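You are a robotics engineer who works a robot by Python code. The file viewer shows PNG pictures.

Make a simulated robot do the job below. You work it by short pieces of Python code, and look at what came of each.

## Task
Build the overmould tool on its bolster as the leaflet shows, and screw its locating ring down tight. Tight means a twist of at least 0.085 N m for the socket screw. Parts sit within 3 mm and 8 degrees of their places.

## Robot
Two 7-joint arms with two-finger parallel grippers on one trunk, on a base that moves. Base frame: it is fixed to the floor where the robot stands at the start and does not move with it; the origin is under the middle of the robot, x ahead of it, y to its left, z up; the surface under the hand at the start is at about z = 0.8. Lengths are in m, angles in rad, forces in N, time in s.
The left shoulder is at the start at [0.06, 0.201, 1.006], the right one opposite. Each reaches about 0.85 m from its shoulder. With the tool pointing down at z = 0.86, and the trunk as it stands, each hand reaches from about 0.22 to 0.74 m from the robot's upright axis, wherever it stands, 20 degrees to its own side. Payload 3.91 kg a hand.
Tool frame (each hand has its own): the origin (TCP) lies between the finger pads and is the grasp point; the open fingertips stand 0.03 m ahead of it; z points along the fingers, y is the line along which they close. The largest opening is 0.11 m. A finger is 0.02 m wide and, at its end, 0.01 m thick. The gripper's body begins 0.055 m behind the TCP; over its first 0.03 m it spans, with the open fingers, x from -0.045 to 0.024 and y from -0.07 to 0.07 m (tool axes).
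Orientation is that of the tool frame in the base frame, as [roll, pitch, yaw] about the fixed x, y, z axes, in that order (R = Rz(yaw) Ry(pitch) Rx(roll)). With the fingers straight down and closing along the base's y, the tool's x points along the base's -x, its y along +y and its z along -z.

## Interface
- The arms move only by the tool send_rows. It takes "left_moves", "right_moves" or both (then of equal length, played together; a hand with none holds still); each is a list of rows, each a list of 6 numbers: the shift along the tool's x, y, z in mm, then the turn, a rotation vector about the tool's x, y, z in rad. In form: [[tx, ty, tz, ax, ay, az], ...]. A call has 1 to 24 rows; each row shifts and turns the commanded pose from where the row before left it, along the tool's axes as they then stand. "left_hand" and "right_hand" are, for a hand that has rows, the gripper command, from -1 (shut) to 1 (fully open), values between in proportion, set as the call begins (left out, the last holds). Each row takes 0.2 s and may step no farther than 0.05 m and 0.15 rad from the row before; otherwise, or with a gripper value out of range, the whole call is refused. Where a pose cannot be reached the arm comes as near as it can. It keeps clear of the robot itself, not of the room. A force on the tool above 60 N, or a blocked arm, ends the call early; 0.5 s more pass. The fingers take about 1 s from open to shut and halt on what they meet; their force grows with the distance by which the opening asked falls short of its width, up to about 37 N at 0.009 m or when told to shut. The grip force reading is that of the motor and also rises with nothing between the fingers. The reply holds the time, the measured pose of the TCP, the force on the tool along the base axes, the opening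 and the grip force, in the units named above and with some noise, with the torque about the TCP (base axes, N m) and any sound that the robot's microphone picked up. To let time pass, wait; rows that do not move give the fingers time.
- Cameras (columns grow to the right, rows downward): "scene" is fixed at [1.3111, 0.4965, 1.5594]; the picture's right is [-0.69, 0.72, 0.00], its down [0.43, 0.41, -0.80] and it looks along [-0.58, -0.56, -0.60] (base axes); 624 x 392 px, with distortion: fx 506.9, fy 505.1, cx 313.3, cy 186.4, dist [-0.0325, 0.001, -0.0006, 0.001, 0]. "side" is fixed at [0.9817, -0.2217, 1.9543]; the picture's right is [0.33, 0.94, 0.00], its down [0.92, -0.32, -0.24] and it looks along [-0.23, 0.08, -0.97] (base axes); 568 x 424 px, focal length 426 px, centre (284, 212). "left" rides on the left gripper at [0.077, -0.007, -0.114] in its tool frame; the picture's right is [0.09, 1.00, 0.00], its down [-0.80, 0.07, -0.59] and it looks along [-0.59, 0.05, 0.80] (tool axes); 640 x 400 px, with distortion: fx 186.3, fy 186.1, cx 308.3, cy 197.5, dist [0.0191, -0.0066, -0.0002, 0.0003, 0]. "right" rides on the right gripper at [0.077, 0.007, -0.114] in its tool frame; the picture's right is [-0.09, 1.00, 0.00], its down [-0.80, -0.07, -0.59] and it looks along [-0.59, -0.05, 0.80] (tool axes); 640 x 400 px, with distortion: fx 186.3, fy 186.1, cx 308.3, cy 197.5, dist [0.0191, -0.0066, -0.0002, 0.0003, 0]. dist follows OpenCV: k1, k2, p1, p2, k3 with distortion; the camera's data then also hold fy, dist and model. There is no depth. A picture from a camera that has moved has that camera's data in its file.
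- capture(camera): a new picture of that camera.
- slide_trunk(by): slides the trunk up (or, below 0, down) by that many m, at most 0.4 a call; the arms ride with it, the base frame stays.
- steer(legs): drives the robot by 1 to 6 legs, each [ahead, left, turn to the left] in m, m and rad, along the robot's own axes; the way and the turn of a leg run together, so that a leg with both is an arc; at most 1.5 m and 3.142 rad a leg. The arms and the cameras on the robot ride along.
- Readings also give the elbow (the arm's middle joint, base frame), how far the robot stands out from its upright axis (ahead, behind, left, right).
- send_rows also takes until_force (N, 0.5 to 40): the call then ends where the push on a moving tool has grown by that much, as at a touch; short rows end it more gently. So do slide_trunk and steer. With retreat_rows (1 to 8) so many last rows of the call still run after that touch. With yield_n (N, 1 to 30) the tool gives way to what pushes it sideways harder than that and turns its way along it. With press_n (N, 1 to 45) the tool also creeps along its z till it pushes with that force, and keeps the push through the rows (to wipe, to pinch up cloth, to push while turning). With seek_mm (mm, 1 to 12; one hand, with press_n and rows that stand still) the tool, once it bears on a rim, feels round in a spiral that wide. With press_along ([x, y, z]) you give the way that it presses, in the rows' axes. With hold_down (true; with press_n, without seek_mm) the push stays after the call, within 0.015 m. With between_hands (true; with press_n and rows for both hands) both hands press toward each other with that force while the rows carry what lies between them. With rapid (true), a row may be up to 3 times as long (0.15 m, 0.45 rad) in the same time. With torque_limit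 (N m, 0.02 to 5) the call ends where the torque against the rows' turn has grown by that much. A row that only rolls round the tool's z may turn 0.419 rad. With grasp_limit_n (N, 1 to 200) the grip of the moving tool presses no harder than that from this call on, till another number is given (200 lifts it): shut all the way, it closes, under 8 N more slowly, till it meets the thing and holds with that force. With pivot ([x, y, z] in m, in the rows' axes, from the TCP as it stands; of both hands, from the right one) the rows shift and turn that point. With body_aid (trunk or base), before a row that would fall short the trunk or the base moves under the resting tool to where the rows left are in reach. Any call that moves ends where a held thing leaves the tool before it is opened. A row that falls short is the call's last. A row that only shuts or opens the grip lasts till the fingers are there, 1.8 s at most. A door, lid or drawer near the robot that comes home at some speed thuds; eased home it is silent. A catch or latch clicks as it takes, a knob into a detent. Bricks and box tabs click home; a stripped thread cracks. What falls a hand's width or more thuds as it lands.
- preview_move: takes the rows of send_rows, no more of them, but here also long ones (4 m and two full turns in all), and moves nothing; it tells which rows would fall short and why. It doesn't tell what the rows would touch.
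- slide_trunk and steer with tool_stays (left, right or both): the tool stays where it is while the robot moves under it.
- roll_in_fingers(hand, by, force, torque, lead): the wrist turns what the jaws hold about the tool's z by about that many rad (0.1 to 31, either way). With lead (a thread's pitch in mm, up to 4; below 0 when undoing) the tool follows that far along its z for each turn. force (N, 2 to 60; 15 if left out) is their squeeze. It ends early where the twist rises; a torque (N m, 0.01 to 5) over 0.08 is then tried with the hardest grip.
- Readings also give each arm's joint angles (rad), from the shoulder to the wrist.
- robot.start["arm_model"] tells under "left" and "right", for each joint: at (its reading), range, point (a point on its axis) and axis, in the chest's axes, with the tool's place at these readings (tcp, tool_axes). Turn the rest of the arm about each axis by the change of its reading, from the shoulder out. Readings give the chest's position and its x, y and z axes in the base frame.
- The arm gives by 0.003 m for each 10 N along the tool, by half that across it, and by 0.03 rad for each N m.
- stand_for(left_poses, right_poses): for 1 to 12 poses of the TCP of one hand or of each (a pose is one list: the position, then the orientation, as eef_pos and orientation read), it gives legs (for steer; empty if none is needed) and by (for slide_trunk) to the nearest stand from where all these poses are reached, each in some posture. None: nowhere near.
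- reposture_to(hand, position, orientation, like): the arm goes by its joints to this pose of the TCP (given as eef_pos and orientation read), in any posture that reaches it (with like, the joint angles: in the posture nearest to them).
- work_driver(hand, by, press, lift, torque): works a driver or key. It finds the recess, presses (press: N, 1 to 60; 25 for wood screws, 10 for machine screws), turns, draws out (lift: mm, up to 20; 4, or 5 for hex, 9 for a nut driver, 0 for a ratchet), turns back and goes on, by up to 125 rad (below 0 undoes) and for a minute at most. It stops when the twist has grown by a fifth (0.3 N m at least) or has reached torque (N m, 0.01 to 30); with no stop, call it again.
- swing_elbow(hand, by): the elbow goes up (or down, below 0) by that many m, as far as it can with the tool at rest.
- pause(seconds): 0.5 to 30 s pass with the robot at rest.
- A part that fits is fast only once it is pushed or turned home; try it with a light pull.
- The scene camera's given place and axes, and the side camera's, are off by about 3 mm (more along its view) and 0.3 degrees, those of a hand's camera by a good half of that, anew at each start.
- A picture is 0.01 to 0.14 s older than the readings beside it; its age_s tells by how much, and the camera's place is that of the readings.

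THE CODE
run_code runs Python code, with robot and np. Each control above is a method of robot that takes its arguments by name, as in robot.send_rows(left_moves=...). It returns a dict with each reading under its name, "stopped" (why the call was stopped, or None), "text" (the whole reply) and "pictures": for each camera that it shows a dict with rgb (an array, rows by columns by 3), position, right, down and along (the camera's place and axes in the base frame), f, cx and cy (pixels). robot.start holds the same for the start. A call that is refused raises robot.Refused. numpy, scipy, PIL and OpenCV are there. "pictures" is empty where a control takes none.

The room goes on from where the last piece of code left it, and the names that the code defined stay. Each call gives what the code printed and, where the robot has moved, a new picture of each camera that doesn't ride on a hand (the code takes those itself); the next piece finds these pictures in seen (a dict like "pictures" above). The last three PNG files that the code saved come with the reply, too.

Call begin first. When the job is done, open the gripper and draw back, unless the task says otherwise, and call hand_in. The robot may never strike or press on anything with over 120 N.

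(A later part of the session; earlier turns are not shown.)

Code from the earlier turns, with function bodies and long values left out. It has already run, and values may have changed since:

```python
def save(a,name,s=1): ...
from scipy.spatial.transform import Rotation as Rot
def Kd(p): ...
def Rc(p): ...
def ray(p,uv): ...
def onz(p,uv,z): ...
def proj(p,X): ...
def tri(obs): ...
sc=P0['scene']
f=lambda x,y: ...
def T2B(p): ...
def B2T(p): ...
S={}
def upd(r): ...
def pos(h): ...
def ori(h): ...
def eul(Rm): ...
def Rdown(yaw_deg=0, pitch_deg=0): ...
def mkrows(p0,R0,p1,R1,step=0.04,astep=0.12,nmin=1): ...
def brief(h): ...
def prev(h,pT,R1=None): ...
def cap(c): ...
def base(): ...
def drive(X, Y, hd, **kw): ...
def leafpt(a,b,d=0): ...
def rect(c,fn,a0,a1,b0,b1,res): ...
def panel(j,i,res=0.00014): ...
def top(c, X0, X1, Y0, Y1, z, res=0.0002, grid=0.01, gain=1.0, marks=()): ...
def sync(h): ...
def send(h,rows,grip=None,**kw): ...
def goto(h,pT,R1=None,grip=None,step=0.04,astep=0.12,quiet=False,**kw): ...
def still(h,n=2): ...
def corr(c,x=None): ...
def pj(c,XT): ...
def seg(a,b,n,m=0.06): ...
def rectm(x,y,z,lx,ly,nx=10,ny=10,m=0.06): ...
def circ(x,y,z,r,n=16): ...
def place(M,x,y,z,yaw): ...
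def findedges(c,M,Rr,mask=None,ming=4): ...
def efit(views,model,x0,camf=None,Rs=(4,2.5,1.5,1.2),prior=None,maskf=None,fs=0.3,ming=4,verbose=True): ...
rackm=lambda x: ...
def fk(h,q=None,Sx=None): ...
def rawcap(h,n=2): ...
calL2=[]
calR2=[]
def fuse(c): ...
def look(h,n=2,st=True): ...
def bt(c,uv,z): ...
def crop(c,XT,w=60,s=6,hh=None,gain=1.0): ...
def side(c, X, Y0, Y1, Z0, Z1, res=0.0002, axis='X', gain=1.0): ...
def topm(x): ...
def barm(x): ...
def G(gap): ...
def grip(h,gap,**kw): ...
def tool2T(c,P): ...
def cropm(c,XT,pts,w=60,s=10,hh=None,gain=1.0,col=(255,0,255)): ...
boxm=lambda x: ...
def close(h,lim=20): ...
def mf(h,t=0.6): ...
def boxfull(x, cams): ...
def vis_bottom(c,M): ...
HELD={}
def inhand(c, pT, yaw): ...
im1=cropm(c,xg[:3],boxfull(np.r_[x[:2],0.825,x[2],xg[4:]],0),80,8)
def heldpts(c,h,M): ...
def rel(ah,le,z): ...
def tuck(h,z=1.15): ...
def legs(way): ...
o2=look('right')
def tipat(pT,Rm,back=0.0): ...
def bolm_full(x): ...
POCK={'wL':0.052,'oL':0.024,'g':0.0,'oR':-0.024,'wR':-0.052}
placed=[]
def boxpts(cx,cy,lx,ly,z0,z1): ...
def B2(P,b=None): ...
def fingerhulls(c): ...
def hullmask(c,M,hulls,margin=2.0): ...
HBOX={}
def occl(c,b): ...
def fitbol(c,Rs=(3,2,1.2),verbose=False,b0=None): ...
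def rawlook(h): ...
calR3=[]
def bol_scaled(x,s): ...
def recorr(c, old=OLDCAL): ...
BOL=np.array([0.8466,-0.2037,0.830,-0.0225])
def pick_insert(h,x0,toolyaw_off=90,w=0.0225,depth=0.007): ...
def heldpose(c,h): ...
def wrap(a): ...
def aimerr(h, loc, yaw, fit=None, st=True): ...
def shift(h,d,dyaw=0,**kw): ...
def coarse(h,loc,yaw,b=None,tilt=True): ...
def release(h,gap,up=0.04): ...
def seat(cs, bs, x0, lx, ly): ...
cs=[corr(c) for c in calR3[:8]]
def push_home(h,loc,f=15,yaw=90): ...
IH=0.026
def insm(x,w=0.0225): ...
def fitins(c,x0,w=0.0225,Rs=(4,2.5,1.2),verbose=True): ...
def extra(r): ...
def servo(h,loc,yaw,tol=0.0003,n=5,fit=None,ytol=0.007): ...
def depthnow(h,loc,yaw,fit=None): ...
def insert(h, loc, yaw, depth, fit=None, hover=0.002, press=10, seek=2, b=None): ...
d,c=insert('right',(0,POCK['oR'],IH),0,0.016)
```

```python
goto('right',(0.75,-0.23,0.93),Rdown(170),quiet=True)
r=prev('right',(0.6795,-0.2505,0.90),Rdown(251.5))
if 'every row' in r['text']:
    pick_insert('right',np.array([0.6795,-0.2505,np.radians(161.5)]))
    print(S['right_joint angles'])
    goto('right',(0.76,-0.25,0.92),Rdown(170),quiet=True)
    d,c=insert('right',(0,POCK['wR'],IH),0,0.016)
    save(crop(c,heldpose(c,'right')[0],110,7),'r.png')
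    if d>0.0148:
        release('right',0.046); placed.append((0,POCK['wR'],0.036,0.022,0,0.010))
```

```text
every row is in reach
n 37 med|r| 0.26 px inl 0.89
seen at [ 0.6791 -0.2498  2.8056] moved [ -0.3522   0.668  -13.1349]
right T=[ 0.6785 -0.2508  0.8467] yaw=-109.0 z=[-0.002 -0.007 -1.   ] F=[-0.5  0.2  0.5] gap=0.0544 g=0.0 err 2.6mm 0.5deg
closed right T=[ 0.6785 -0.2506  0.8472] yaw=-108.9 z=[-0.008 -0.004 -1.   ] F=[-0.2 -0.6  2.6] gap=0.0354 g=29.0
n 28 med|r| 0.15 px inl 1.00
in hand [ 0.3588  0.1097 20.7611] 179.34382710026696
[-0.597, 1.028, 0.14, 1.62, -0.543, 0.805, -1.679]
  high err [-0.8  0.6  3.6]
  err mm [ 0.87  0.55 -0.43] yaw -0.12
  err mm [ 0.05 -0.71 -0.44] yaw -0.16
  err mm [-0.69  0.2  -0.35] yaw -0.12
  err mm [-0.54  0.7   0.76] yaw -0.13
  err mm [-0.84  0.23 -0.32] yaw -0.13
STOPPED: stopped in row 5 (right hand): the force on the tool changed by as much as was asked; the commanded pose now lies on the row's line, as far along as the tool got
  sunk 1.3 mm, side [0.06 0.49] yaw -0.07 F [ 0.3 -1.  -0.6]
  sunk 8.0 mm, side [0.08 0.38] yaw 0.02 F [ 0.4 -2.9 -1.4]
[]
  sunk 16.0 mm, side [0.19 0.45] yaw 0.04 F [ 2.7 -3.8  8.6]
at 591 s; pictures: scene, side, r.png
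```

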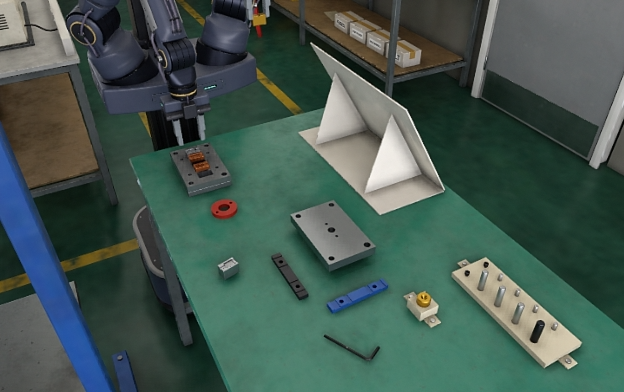

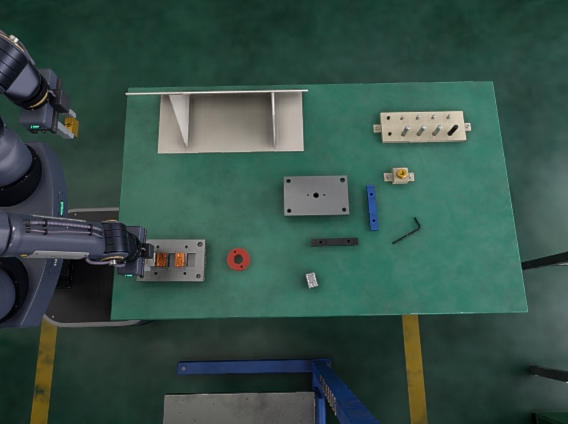

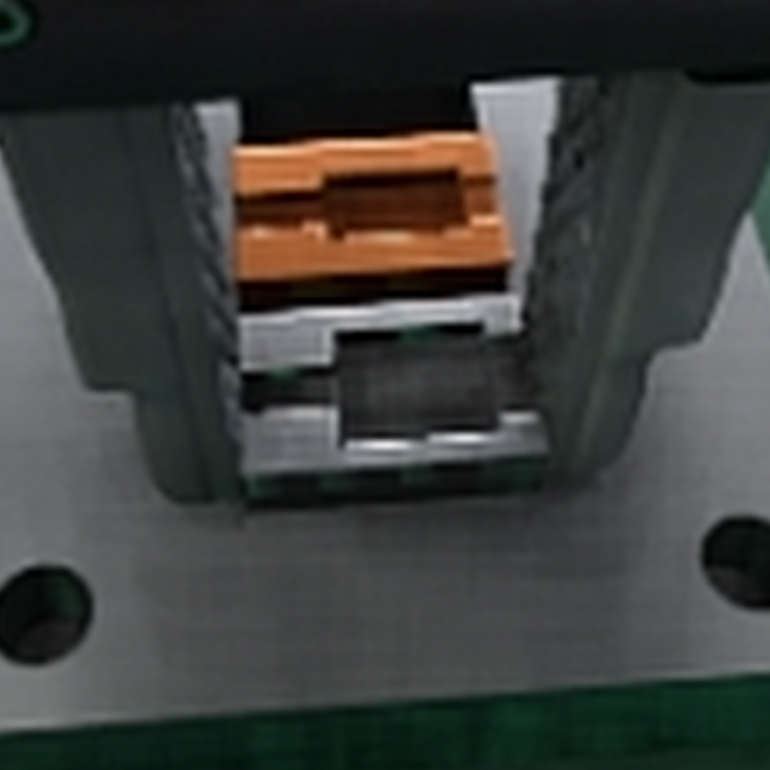

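```python
o2r=recorr(o2)
print('leg foot',bt(o2r,(639-628/2,399-652/2),0.0),'base front',bt(o2r,(639-700/2,399-748/2),0.1),bt(o2r,(639-700/2,399-762/2),0.22))
print('leg far',B2T(onz(sc,(187,345),0)))
print('w2',bt(seen['side'],(311.5,280),0.826))
goto('right',(0.88,-0.15,0.95),Rdown(90),quiet=True)
for pt_ in (0,15,25,35):
    Rm=Rdown(100,pt_); print(pt_); prev('right',tipat((0.906,0.168,0.82),Rm),Rm)
P=list(T2B((0.906,0.168,0.85)))+eul(Rdown(105))
print(robot.stand_for(right_poses=[P])['text'])
```

```text
leg foot [ 0.3476 -0.3542  0.    ] base front [ 0.4794 -0.5155  0.1   ] [ 0.4695 -0.5181  0.22  ]
leg far [ 0.972 -0.331  0.   ]
w2 [0.9079 0.1677 0.826 ]
0
right hand would fall short: row 1 (row 1: joint 4 at its end (1 is at the shoulder); short by 0.115 m and 0.07 rad; no clear posture reaches the last pose from here; it does with the base 0.2 m ahead and 0.0 to the left; with body_aid the robot looks for a place from which the rows are in reach)
15
right hand would fall short: row 1 (row 1: joint 4 at its end (1 is at the shoulder); short by 0.062 m and 0.07 rad; no clear posture reaches the last pose from here; it does with the base 0.1 m ahead and 0.0 to the left; with body_aid the robot looks for a place from which the rows are in reach)
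25
right hand would fall short: row 1 (row 1: joint 4 at its end (1 is at the shoulder); short by 0.016 m and 0.017 rad; no clear posture reaches the last pose from here; it does with the base 0.1 m ahead and 0.0 to the left; it does with the tool turned by [0.524, -0.07, 0.0] rad about the base axes; with body_aid the robot looks for a place from which the rows are in reach)
35
every row is in reach
legs: [[0.75, 0.525, 0.0], [0.0, 0.0, -0.262]]
by: -0.3
at 593 s; pictures: scene, side
```

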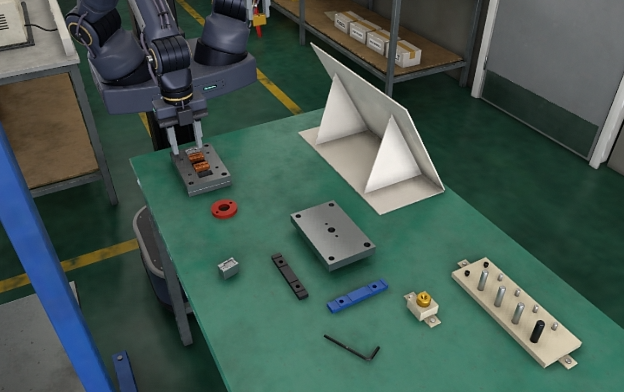

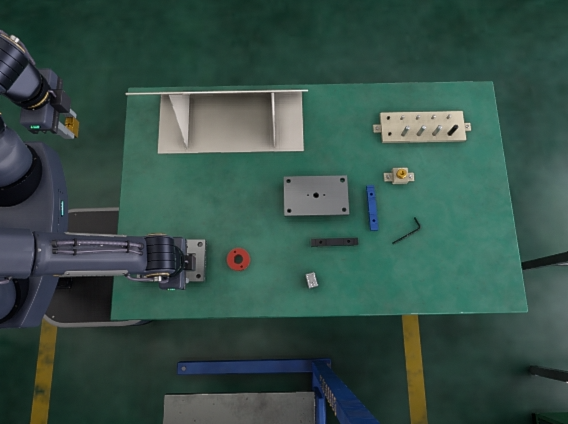

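```python
Rm=Rdown(104,35)
goto('right',(0.93,0.02,0.94),Rm,grip=G(0.056),quiet=True)
goto('right',tipat((0.908,0.168,0.82),Rm,0.05),Rm); c=look('right',4)
x=fitins(c,[0.908,0.168,np.radians(14)],Rs=(6,4,2.5,1.2)); print(x)
save(np.hstack([cropm(c,(0.908,0.168,0.82),insm(x),70,10),top(c,0.873,0.943,0.133,0.203,0.826,0.0001)[:700,:700]]),'r.png')
```

```text
right T=[0.9316 0.0225 0.9335] yaw=103.8 z=[-0.143  0.555 -0.82 ] F=[-0.1  0.2 -0.2] gap=0.0564 g=0.1 err 7.2mm 0.5deg
right T=[0.9193 0.1238 0.8864] yaw=104.2 z=[-0.139  0.559 -0.817] F=[0.5 0.3 0.2] gap=0.0564 g=0.1 err 0.9mm 0.3deg
n 33 med|r| 0.08 px inl 0.91
[0.9071 0.1641 0.2277]
at 597 s; pictures: scene, side, r.png
```

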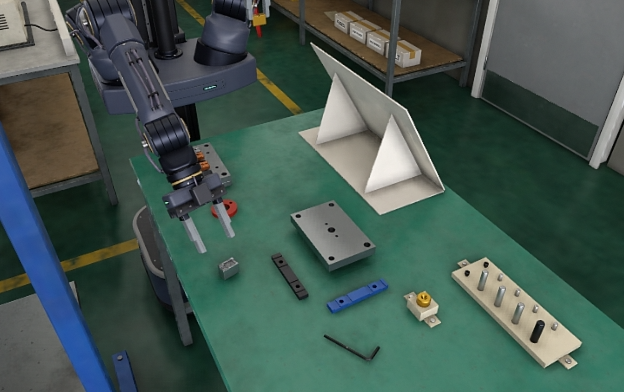

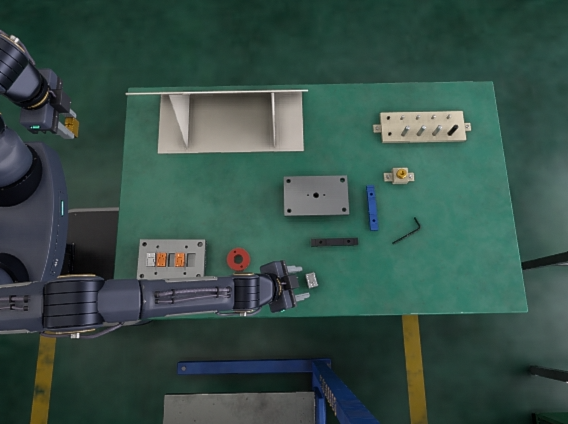

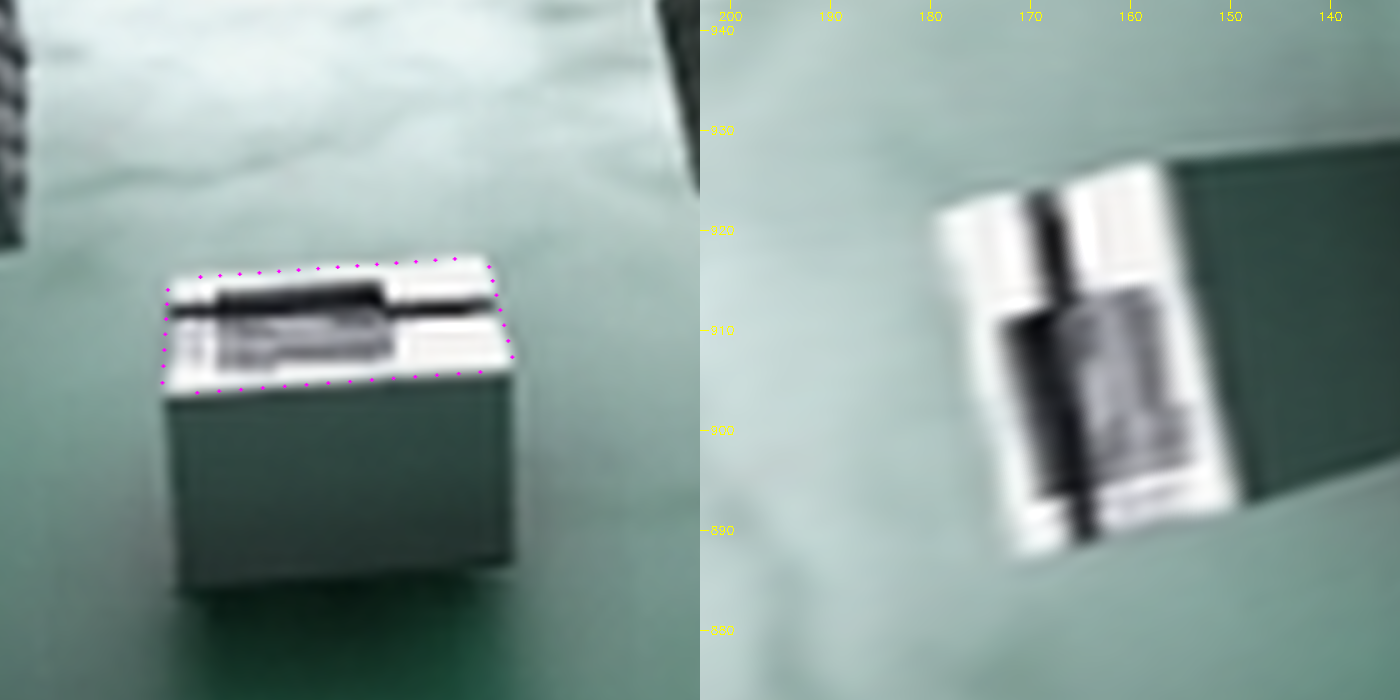

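```python
xw=x; Rg=Rdown(90+np.degrees(x[2]),35)
pt=np.array([x[0],x[1],0.815])+B2T(Rg[:,2]*[1,1,0])*0.008
goto('right',tipat(pt,Rg,0.03),Rg,quiet=True)
r=goto('right',tipat(pt,Rg),step=0.008,until_force=5); assert not r['stopped']
close('right',25); assert S['right_finger_gap']>0.033
goto('right',tipat(pt,Rg)+[0,-0.01,0.03],step=0.015,quiet=True)
goto('right',(0.88,0.02,0.92),quiet=True)
off=Rot.from_euler('z',170-90-np.degrees(xw[2]),degrees=True).apply(tipat(pt,Rg)-[xw[0],xw[1],0]); tp=np.array([0.73,-0.05,0])+off
goto('right',tp+[0,0,0.07],Rdown(170,35),quiet=True)
goto('right',tp+[0,0,0.01],quiet=True)
goto('right',tp+[0,0,-0.006],step=0.002,until_force=3)
grip('right',0.056); sync('right'); shift('right',[0,0,0.06])
goto('right',(0.74,-0.05,0.92),Rdown(90),quiet=True)
goto('right',(0.73,-0.05,0.885),Rdown(-10),quiet=True); c=look('right')
x=fitins(c,[0.73,-0.05,np.radians(260)],Rs=(6,4,2.5,1.2)); print(x)
save(top(c,0.695,0.765,-0.085,-0.015,0.826,0.0001),'t.png')
```

```text
right T=[0.9092 0.1507 0.8427] yaw=103.0 z=[-0.127  0.561 -0.818] F=[-0.3 -0.3  0.5] gap=0.0564 g=0.1 err 3.4mm 0.2deg
closed right T=[0.9084 0.1508 0.8419] yaw=103.2 z=[-0.126  0.556 -0.821] F=[0.7 0.7 0. ] gap=0.0357 g=21.6
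STOPPED: stopped in row 7 (right hand): the force on the tool changed by as much as was asked; the commanded pose now lies on the row's line, as far along as the tool got
right T=[ 0.742  -0.0541  0.8429] yaw=169.9 z=[-0.565  0.101 -0.819] F=[ 0.6 -0.8 -1.6] gap=0.0357 g=22.1 err 9.5mm 0.1deg
n 41 med|r| 0.25 px inl 0.76
[ 0.7271 -0.0496  4.5515]
at 617 s; pictures: scene, side, t.png
```

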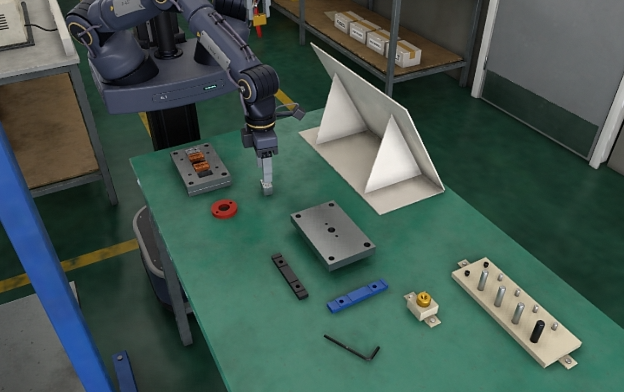

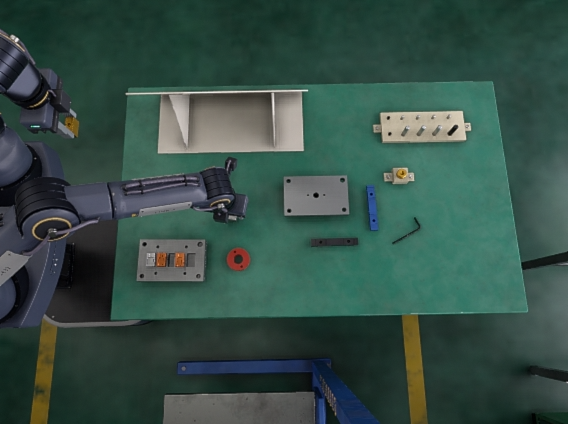

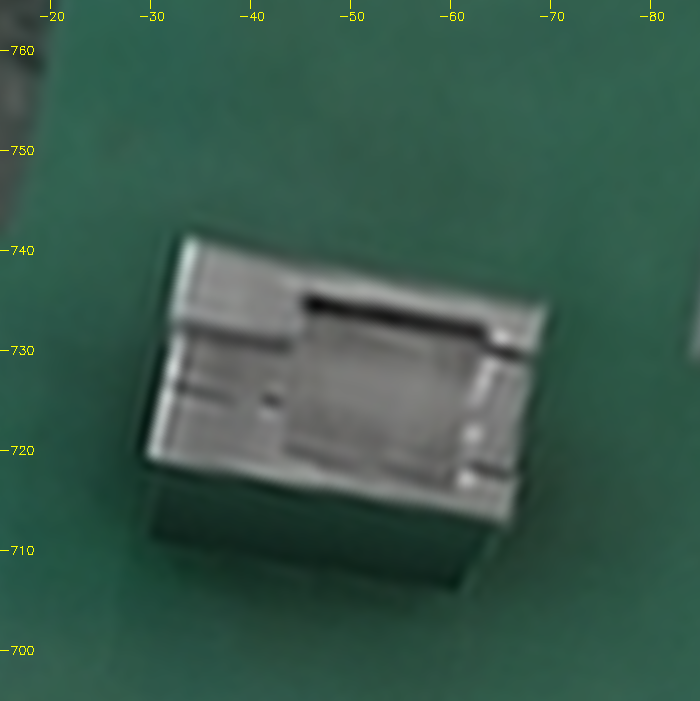

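```python
pick_insert('right',x)
d,c=insert('right',(0,POCK['wL'],IH),0,0.016)
im1=crop(c,heldpose(c,'right')[0],100,7)
assert d>0.0148
release('right',0.046); placed.append((0,POCK['wL'],0.036,0.022,0,0.010))
goto('right',(0.95,-0.22,1.0),Rdown(90),quiet=True); goto('right',rel(0.36,-0.28,1.12),Rdown(90),quiet=True)
goto('left',(0.70,-0.28,1.05),Rdown(90),quiet=True); goto('left',(0.72,-0.22,0.93),Rdown(90),quiet=True)
c=look('left',3); tp=B2T(c['tp']); zt=tp[2]-0.0231
x=efit([c],lambda x:boxm(np.r_[x[:2],zt,x[2],0.0362,0.0165]),[tp[0],tp[1]+0.001,0],maskf=lambda cc,M:hullmask(cc,M,fingerhulls(cc),0.0),Rs=(3,2,1.2))
print(HELD['left'][0]); HELD['left']=inhand(c,(x[0],x[1],zt),x[2]); print(HELD['left']); HBOX['left']=boxpts(0,0,0.036,0.0165,-IH,0)
save(np.hstack([im1,cropm(c,(x[0],x[1],zt),boxm(np.r_[x[:2],zt,x[2],0.0362,0.0165]),100,7)]),'r.png')
```

```text
n 38 med|r| 0.20 px inl 0.79
seen at [ 0.7278 -0.0505  4.5492] moved [ 0.7848 -0.9528 -2.3363]
right T=[ 0.729  -0.0503  0.847 ] yaw=-9.2 z=[ 0.005  0.004 -1.   ] F=[ 0.9 -0.4  1. ] gap=0.0533 g=0.0 err 2.3mm 0.4deg
closed right T=[ 0.7295 -0.0496  0.849 ] yaw=-9.4 z=[-0.002  0.003 -1.   ] F=[-0.3  0.9  1.3] gap=0.0356 g=29.5
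numpy/_core/fromnumeric.py:3860: RuntimeWarning: Mean of empty slice.
  return _methods._mean(a, axis=axis, dtype=dtype,
numpy/_core/_methods.py:144: RuntimeWarning: invalid value encountered in scalar divide
  ret = ret.dtype.type(ret / rcount)
n 0 med|r| nan px inl nan
in hand [   4.8131 -349.2233   21.2214] 177.82853894329267
right T=[ 0.6612 -0.3814  0.9111] yaw=-5.8 z=[ 0.004  0.003 -1.   ] F=[-0.3 -0.3 -1.7] gap=0.0356 g=29.1 err 281.1mm 96.6deg
  high err [225.3 577.6  -7.1]
Traceback (most recent call last):
  File "code49", line 3, in <module>
    d,c=insert('right',(0,POCK['wL'],IH),0,0.016)
        ~~~~~~^^^^^^^^^^^^^^^^^^^^^^^^^^^^^^^^^^^
  File "code44", line 23, in insert
    e,ey,c,bb=aimerr(h,loc+[0,0,0.025],yaw,fit); print('  high err',(e*1000).round(1)); assert np.abs(e).max()<0.006
                                                                                               ^^^^^^^^^^^^^^^^^^^^^
AssertionError
at 629 s; pictures: scene, side
```

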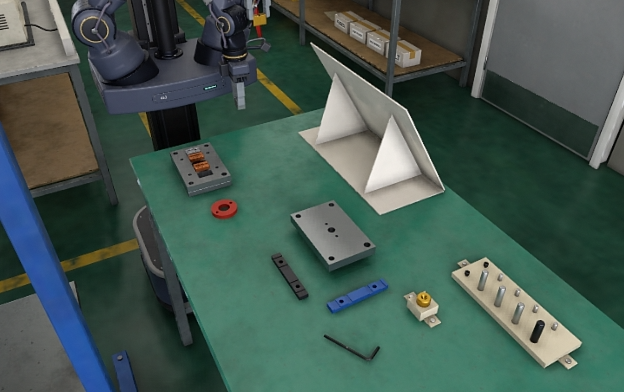

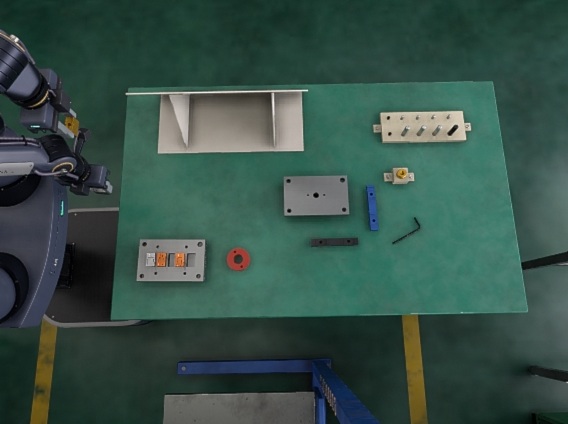

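```python
def fitins(c,x0,w=0.0225,Rs=(4,2.5,1.2),verbose=True):
    x=efit([c],lambda x:insm(x,w),x0,maskf=lambda cc,M:hullmask(cc,M,fingerhulls(cc),0.0),Rs=Rs,verbose=verbose,prior=[0.005,0.005,0.1])
    assert np.linalg.norm(x[:2]-np.array(x0)[:2])<0.008
    return x
def held_box(h,c,zt,w,yaw_off,x0=0.0):
    # fit only what the grip leaves free: the shift along the tool's x (and a little yaw)
    R0=np.diag([-1.,1,-1])@Rot.from_euler('z',-np.radians(yaw_off)).as_matrix()
    def pose(x): return np.array([x[0],0,zt]),R0@Rot.from_euler('z',x[1]).as_matrix()
    M0=rectm(0,0,0,0.0362,w,14,7,0.1); M0=M0[np.abs(M0[:,3])>0.5]
    def model(x):
        t,Rm=pose(x); return np.c_[tool2T(c,M0[:,:3]@Rm.T+t),B2T(M0[:,3:]@Rm.T@c['tR'].T)]
    x=efit([c],model,[x0,0],Rs=(3,2,1.2),prior=[0.005,0.01]); assert abs(x[0])<0.005
    HELD[h]=pose(x); HBOX[h]=boxpts(0,0,0.036,w,-IH,0); print('in hand',HELD[h][0]*1000,np.degrees(x[1]))
    return model(x)
_coarse=coarse
def coarse(h,loc,yaw,b=None):
    p,Rw=_coarse(h,loc,yaw,b); assert np.linalg.norm(p[:2]-B2(loc,b)[0][:2])<0.03, 'bad held pose'
    return p,Rw
sync('right')
goto('right',(0.70,-0.25,0.93),Rdown(0)); goto('right',(0.74,-0.20,0.93),Rdown(88)); c=look('right',3)
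M=held_box('right',c,0.0228,0.0225,90)
save(cropm(c,M[:,:3].mean(0),M,90,8),'r.png')
```

```text
right T=[ 0.6635 -0.3808  0.9104] yaw=-5.8 z=[ 0.004  0.002 -1.   ] F=[ 0.1  0.3 -2.4] gap=0.0356 g=29.1 err 137.2mm 5.8deg
right T=[ 0.7383 -0.198   0.9299] yaw=87.9 z=[-0.003 -0.001 -1.   ] F=[-0.3  0.7 -2.2] gap=0.0356 g=29.1 err 2.7mm 0.2deg
n 30 med|r| 0.11 px inl 1.00
in hand [ 0.9629  0.     22.8   ] 0.04352614231252175
at 633 s; pictures: scene, side, r.png
```

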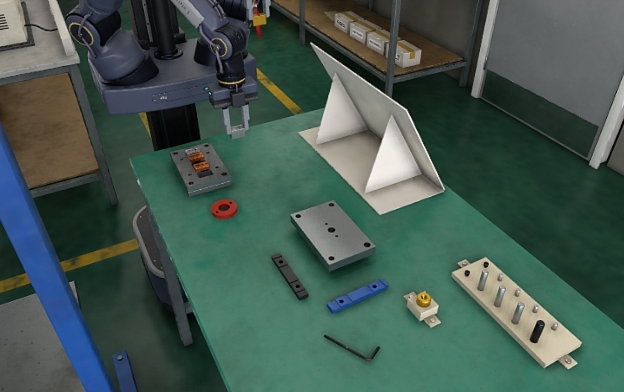

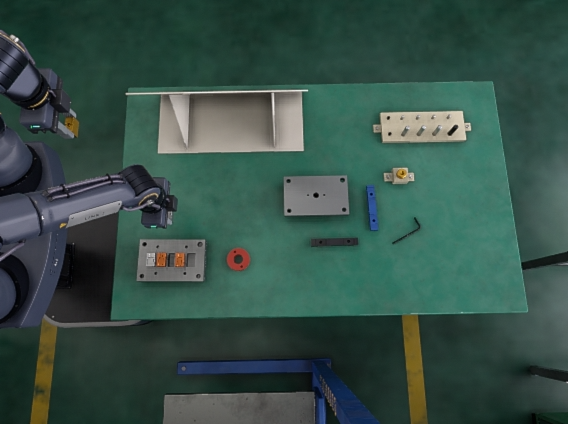

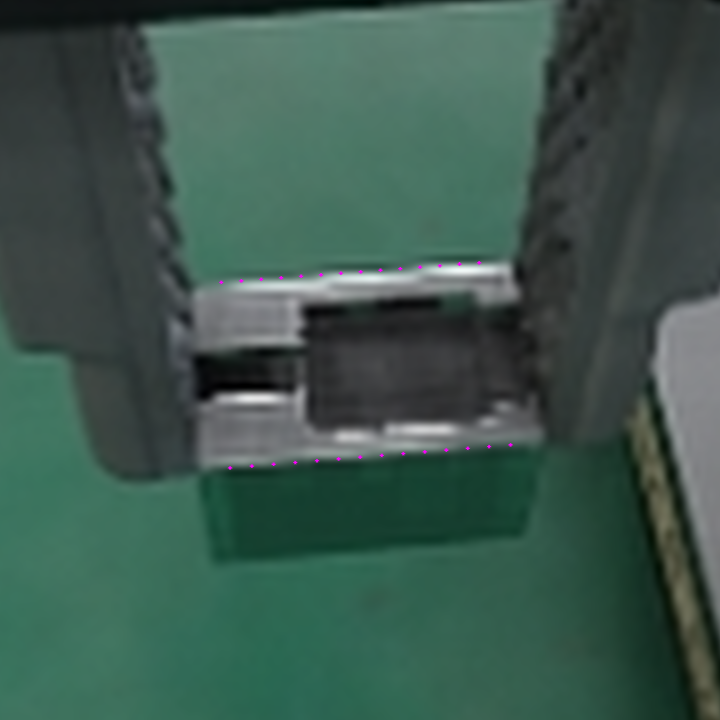

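```python
d,c=insert('right',(0,POCK['wL'],IH),0,0.016)
im1=crop(c,heldpose(c,'right')[0],100,7)
assert d>0.0148
release('right',0.046); placed.append((0,POCK['wL'],0.036,0.022,0,0.010))
goto('right',(0.95,-0.22,1.0),Rdown(90),quiet=True); goto('right',rel(0.36,-0.28,1.12),Rdown(90),quiet=True)
goto('left',(0.70,-0.28,1.05),Rdown(90),quiet=True); goto('left',(0.72,-0.22,0.93),Rdown(90),quiet=True)
c=look('left',3); M=held_box('left',c,0.0231,0.0165,90)
save(np.hstack([im1,cropm(c,M[:,:3].mean(0),M,100,7)]),'r.png')
```

```text
high err [ 1.7 -0.6  0.8]
  err mm [-0.07 -0.59 -1.38] yaw -0.31
  err mm [-0.47 -0.88 -0.21] yaw 0.21
  err mm [ 0.02  0.38 -0.11] yaw 0.22
  err mm [ 0.51 -0.46  0.05] yaw 0.2
  err mm [-0.4 -0.3 -0.3] yaw 0.2
  sunk 16.1 mm, side [ 0.28 -0.2 ] yaw 0.15 F [1.1 0.5 3.4]
[]
  sunk 16.3 mm, side [ 0.28 -0.23] yaw 0.11 F [ 1.8 -0.1  6.8]
right T=[ 1.0614 -0.2792  1.1167] yaw=89.8 z=[-0.01  -0.001 -1.   ] F=[ 0.6 -0.2  1.1] gap=0.0466 g=0.1 err 5.2mm 0.6deg
n 28 med|r| 0.57 px inl 0.54
in hand [ 0.4273  0.     23.1   ] 0.13832691565738398
at 655 s; pictures: scene, side, r.png
```

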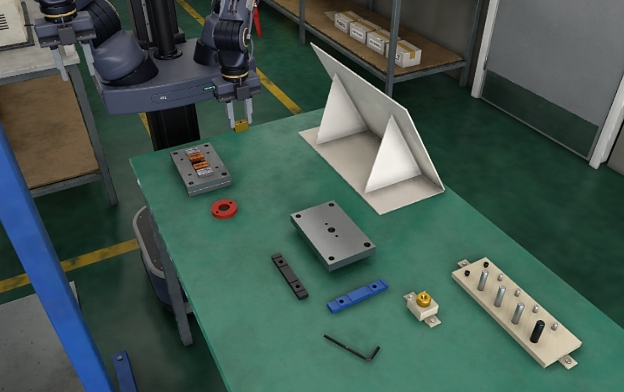

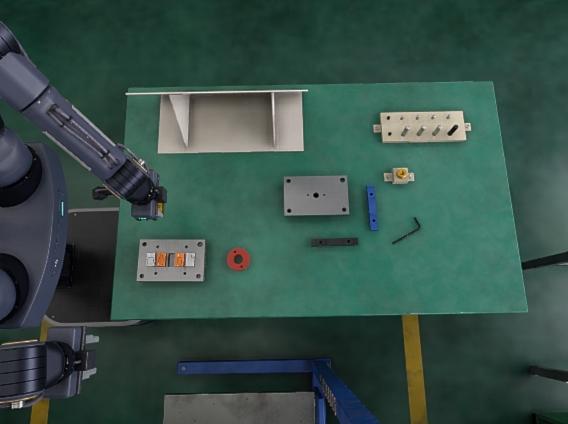

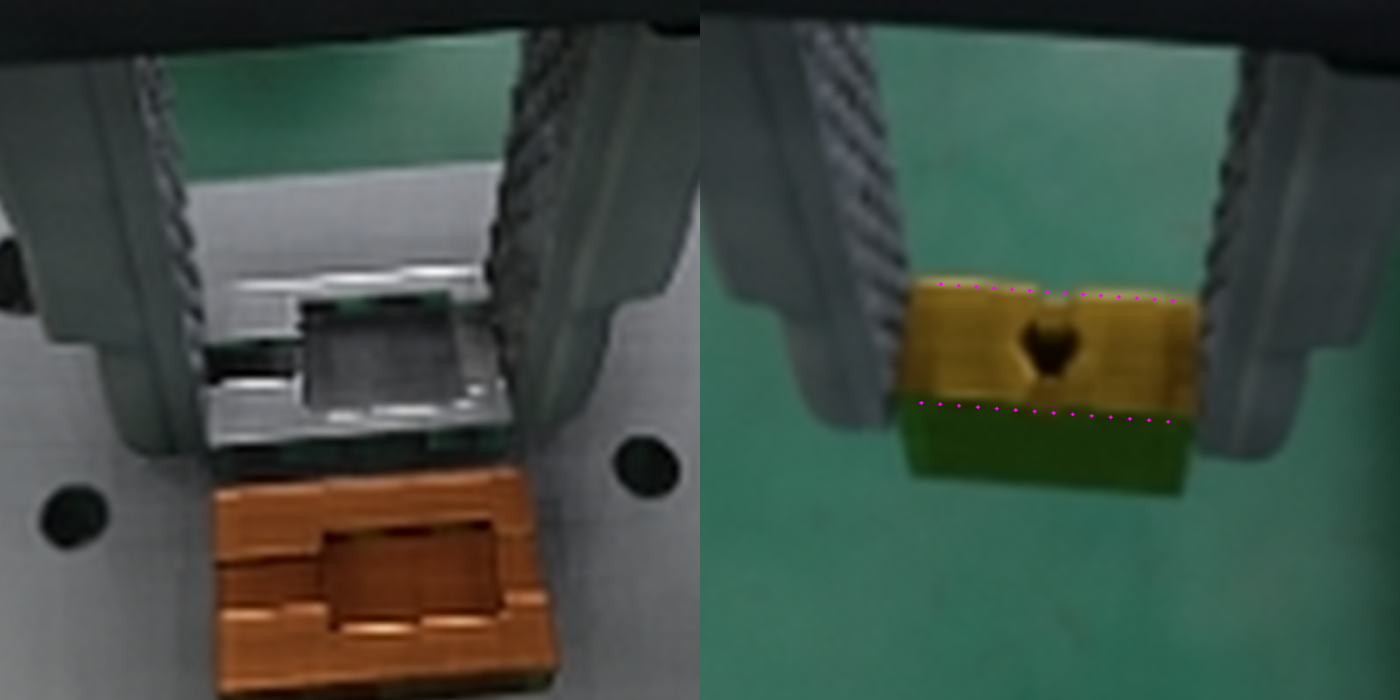

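```python
def held_box(h,c,zt,w,yaw_off,x0=0.0,Rs=(3,2,1.2)):
    R0=np.diag([-1.,1,-1])@Rot.from_euler('z',-np.radians(yaw_off)).as_matrix()
    def pose(x): return np.array([x[0],0,zt]),R0@Rot.from_euler('z',x[1]).as_matrix()
    M0=rectm(0,0,0,0.0362,w,14,7,0.1); M0=M0[np.abs(M0[:,3])>0.5]
    def model(x):
        t,Rm=pose(x); return np.c_[tool2T(c,M0[:,:3]@Rm.T+t),B2T(M0[:,3:]@Rm.T@c['tR'].T)]
    x=efit([c],model,[x0,0],Rs=Rs,prior=[0.005,0.01]); assert abs(x[0])<0.005
    HELD[h]=pose(x); HBOX[h]=boxpts(0,0,0.036,w,-IH,0); print('in hand',HELD[h][0]*1000,np.degrees(x[1]))
    return model(x)
M=held_box('left',c,0.0231,0.0165,90,-0.0008,(1.0,0.8))
im1=cropm(c,M[:,:3].mean(0),M,60,11,gain=1.4)
d,c=insert('left',(0,0,IH),0,0.016)
save(np.hstack([im1,crop(c,heldpose(c,'left')[0],110,6)]),'r.png')
if d>0.0148:
    release('left',0.046); placed.append((0,0,0.036,0.016,0,0.010))
```

```text
n 26 med|r| 0.15 px inl 1.00
in hand [-0.5951  0.     23.1   ] -0.08483171857180997
  high err [-0.4 -0.9 -2.2]
  err mm [ 0.69  0.37 -0.95] yaw 0.22
  err mm [-0.15  0.46 -0.15] yaw 0.23
  err mm [-0.11  0.46 -0.12] yaw 0.22
  err mm [ 0.39 -0.05  0.99] yaw 0.23
  err mm [0.43 0.84 0.08] yaw 0.22
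STOPPED: stopped in row 14 (left hand): the force on the tool changed by as much as was asked; the commanded pose now lies on the row's line, as far along as the tool got
  sunk 16.4 mm, side [ 0.06 -0.08] yaw 0.18 F [ 2.3 -1.7  0. ]
[]
  sunk 16.5 mm, side [ 0.08 -0.12] yaw 0.19 F [ 2.1 -0.6  9.2]
at 671 s; pictures: scene, side, r.png
```

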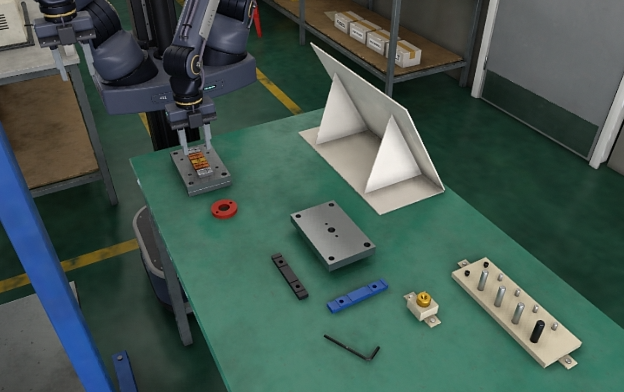

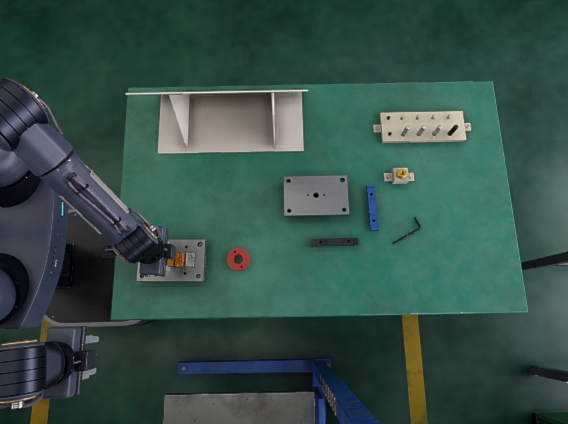

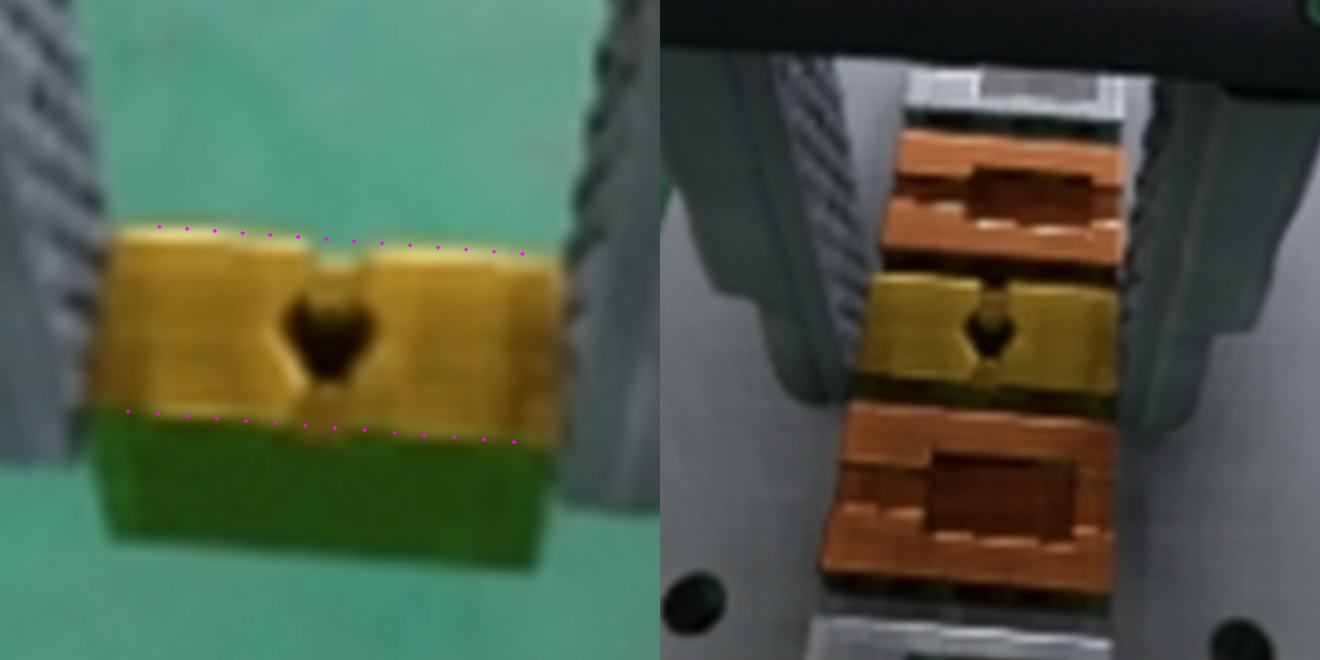

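```python
goto('left',(0.90,-0.2035,0.91),Rdown(0),grip=1,quiet=True); c=look('left',3); b=fitbol(c,verbose=True); print(b)
goto('left',(0.845,-0.2035,0.90),quiet=True); c2=look('left',3); b2=fitbol(c2,verbose=True); print(b2)
for k,y in POCK.items(): print(k,seat([c,c2],[b,b2],[0,y,0.010,0],0.0362,0.0165 if k=='g' else 0.0225)*1000)
save(top(c,0.78,0.91,-0.30,-0.11,0.84,0.00016),'t.png')
cR=[corr(fuse(c)) for c in calR2]; cL=[corr(fuse(c)) for c in calL2]
RACK=np.array([0.4695,0.505,0.812,0.0])
def fitrack(c,Rs=(3,2,1.2),verbose=False):
    return efit([c],lambda y:rackm(np.r_[y,0.0903,0.2403]),RACK,Rs=Rs,maskf=lambda cc,M:hullmask(cc,M,fingerhulls(cc)),verbose=verbose,prior=[0.005,0.005,0.002,0.005])
def anchored(c,b,B0):
    d=dict(c); dp=T2B(B0[:3]-b[:3]); d['position']=c['position']+dp; d['tp']=c['tp']+dp; return d
vs=[anchored(c,fitrack(c),RACK) for c in [cR[i] for i in (1,2,3,4,7,9,10,11,12,14,18,19,20,21,25)]]
PINS={}
for n,(x0,y0,z0,r0) in dict(d0=(0.4446,0.581,0.826,0.003),d1=(0.4446,0.535,0.826,0.003),d2=(0.4446,0.489,0.826,0.003),d3=(0.4446,0.443,0.826,0.003),p0=(0.4946,0.581,0.86,0.0055),p1=(0.4946,0.535,0.86,0.0045),p2=(0.4946,0.489,0.86,0.0045),p3=(0.4946,0.443,0.86,0.0045),s0=(0.4446,0.402,0.821,0.005),s1=(0.4946,0.402,0.821,0.005)).items():
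    x=efit(vs,lambda x:circ(*x,16),[x0,y0,z0,r0],Rs=(1.5,1.0),verbose=False); PINS[n]=x; print(n,(x-np.r_[RACK[:2],0,0])*1000)
save(np.vstack([np.hstack([cropm(vs[i],PINS[n][:3]-[0,0,0.004],circ(*PINS[n],12),30,8) for n in ('d1','d2','p0','p2','s0','s1')]) for i in (4,14,10)]),'r.png')
```

```text
n 174 med|r| 0.12 px inl 1.00
[ 0.8466 -0.2025  0.8298 -0.0219]
n 148 med|r| 0.11 px inl 1.00
[ 0.8475 -0.2038  0.8295 -0.0196]
n 82 med|r| 0.13 px inl 0.88
wL [-0.4016 51.8225 10.1452 -3.5424]
n 81 med|r| 0.11 px inl 0.95
oL [ -0.3486  24.1714   9.7554 -10.3943]
n 83 med|r| 0.13 px inl 0.93
g [0.4014 0.4202 7.7183 3.3161]
n 84 med|r| 0.19 px inl 0.88
oR [  0.2294 -24.1761   8.7588   5.1184]
n 74 med|r| 0.17 px inl 0.89
wR [  0.5622 -52.1396   8.0728   9.6982]
d0 [-24.7017  75.1334 827.4581   3.1994]
d1 [-24.5038  30.1992 826.5924   3.3043]
d2 [-24.9464 -15.5148 825.9486   2.5993]
d3 [-24.9746 -60.7039 826.198    2.4411]
p0 [ 24.8244  75.51   860.3496   5.9356]
p1 [ 25.1348  30.2315 859.794    4.7691]
p2 [ 25.0478 -15.4934 859.2761   4.2461]
p3 [ 25.0413 -60.6798 859.3095   4.1897]
s0 [ -25.065  -102.2743  821.0286    4.3568]
s1 [  24.8742 -102.1283  821.9295    4.6413]
at 676 s; pictures: scene, side, t.png, r.png
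```

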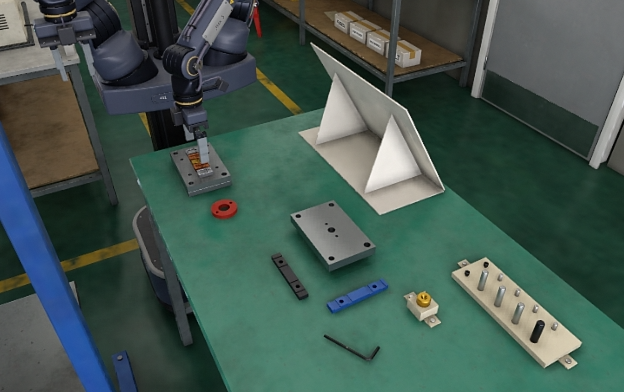

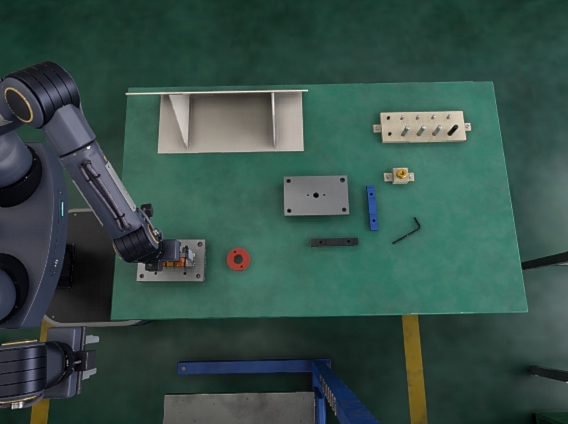

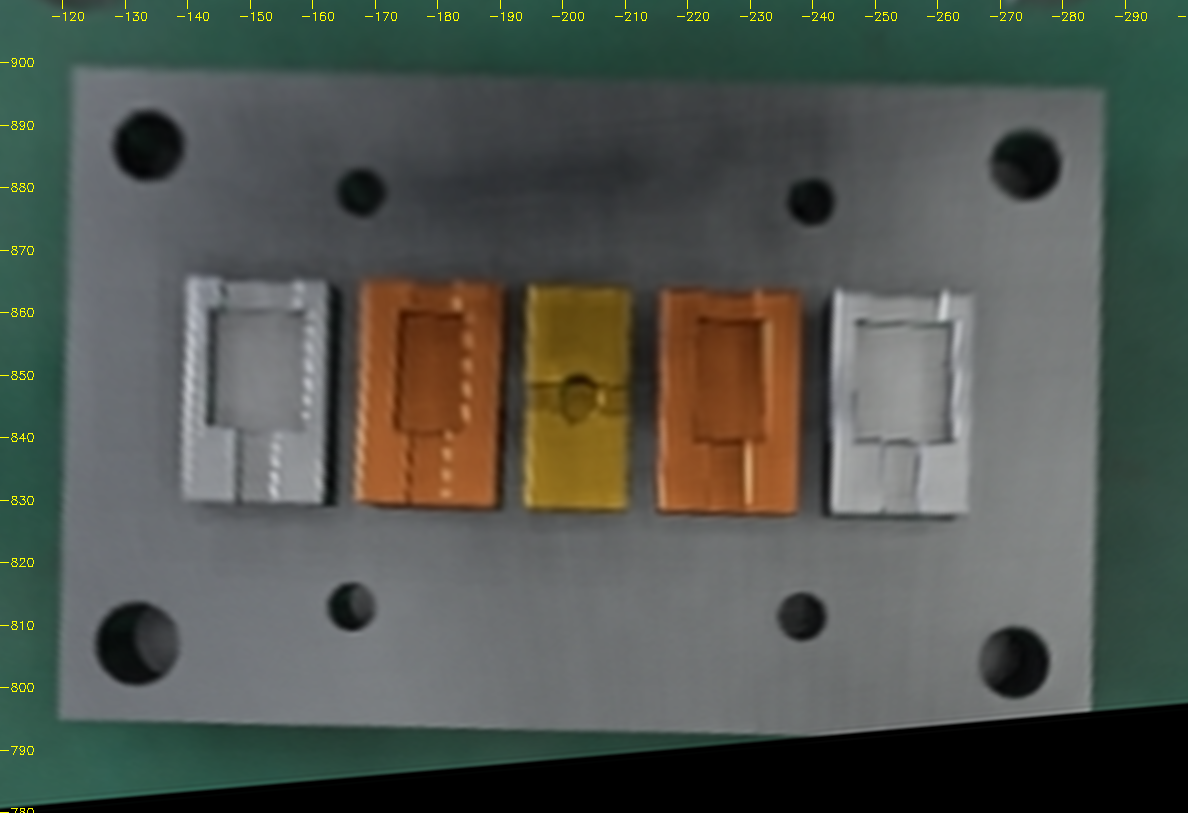

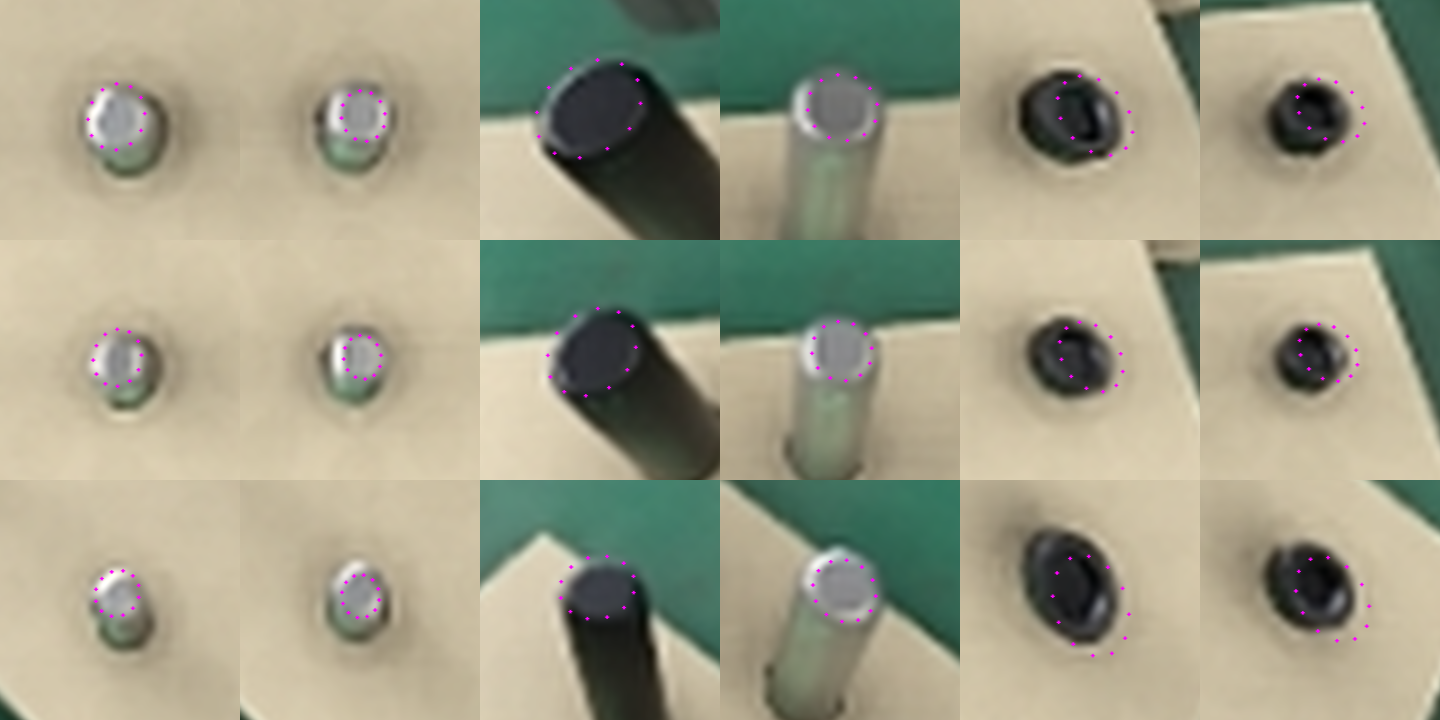

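```python
PLOC={'d0':(-0.025,0.0755),'d1':(-0.025,0.0302),'d2':(-0.025,-0.0153),'d3':(-0.025,-0.0607),'p0':(0.025,0.0755),'p1':(0.025,0.0302),'p2':(0.025,-0.0153),'p3':(0.025,-0.0607)}
def toRack(X=0.03,Y=0.50):
    tuck('left'); tuck('right')
    legs([(base()[0],-0.74,90),(-0.15,-0.74,0)])
    legs([(-0.15,Y,0)]); legs([(X,Y,0)])
def toBolster(X=0.80):
    tuck('left'); tuck('right')
    legs([(-0.15,base()[1],0),(-0.15,-0.745,90)])
    legs([(0.35,-0.745,90)]); legs([(X,-0.735,90)]); legs([(X,-0.65,90)])
RUP=np.diag([-1.,1,-1])
def pick_pin(h,name,ztop,r,depth,lim=25):
    HELD[h]=None; loc=np.r_[PLOC[name],ztop-0.812]; p=B2(loc,RACK)[0]
    goto(h,(p[0],p[1],0.96),Rdown(0),grip=G(2*r+0.014),quiet=True)
    goto(h,(p[0],p[1],ztop+0.03+0.008),quiet=True,step=0.025)
    for i in range(3):
        c=look(h); b=fitrack(c); e=B2(loc,b)[0]+[0,0,0.036]-B2T(c['tp']); print('  pick err',(e*1000).round(1)); assert np.abs(e).max()<0.007
        if i==0: im0=cropm(c,B2(loc,b)[0],circ(*B2(loc,b)[0],r,12),60,6)
        if np.abs(e[:2]).max()<0.0006 and abs(e[2])<0.001: break
        shift(h,e*0.85)
    rr=shift(h,[0,0,-0.006-depth],step=0.004,until_force=4); assert not rr['stopped']
    close(h,lim); assert abs(S[h+'_finger_gap']-2*r)<0.003
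    c=look(h); b=fitrack(c); t=c['tR'].T@(T2B(B2(loc,b)[0])-c['tp']); print('  in hand',(t*1000).round(2)); t[1]=0
    HELD[h]=(t,RUP); assert abs(t[0])<0.003
    rr=shift(h,[0,0,0.016],step=0.004,until_force=12); print('  F',B2T(S[h+'_force']).round(1)); assert not rr['stopped']
    shift(h,[0,0,0.05],step=0.025)
    return im0
def pinpts(r,L): return np.vstack([circ(0,0,0,r,12),circ(0,0,-L,r,12)])
def showheld(h,M,w=60,s=8,c=None,gain=1.2):
    c=c or look(h,3); P=heldpts(c,h,M); return cropm(c,P.mean(0),P,w,s,gain=gain)
toRack()
im0=pick_pin('left','d0',0.826,0.004,0.007); HBOX['left']=boxpts(0,0,0.008,0.008,-0.024,0)
goto('left',(0.40,0.66,0.93),quiet=True); im1=showheld('left',pinpts(0.004,0.024),45,8); tuck('left')
im2=pick_pin('right','d3',0.826,0.004,0.007); HBOX['right']=boxpts(0,0,0.008,0.008,-0.024,0)
goto('right',(0.42,0.32,0.93),quiet=True); im3=showheld('right',pinpts(0.004,0.024),45,8)
save(np.hstack([im0,im1,im2,im3]),'r.png')
```

```text
base [-0.149 -0.742 -1.191] stopped None
base [-0.149  0.499  0.413] stopped None
base [0.029 0.504 0.241] stopped None
  pick err [ 0.8  0.7 -3.5]
  pick err [ 0.8  0.5 -1.6]
  pick err [-0.6  0.  -0.1]
closed left T=[0.4439 0.5812 0.8479] yaw=-0.3 z=[-0.    -0.003 -1.   ] F=[-0.1 -0.3  1.5] gap=0.0065 g=32.9
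  in hand [-0.12 -0.11 22.56]
  F [ 0.1 -0.1 -0.5]
  pick err [ 2.1 -0.2 -3.7]
  pick err [ 0.4 -0.2 -0.2]
closed right T=[0.4443 0.4453 0.848 ] yaw=0.0 z=[ 0.001  0.001 -1.   ] F=[-0.5 -0.8  0.1] gap=0.0066 g=29.8
  in hand [-0.66 -0.73 22.48]
  F [1.  1.1 0.1]
right T=[0.4152 0.3167 0.9315] yaw=0.0 z=[ 0.001  0.003 -1.   ] F=[-1.   0.4 -0.4] gap=0.0066 g=29.9 err 6.0mm 0.2deg
at 726 s; pictures: scene, side, r.png
```

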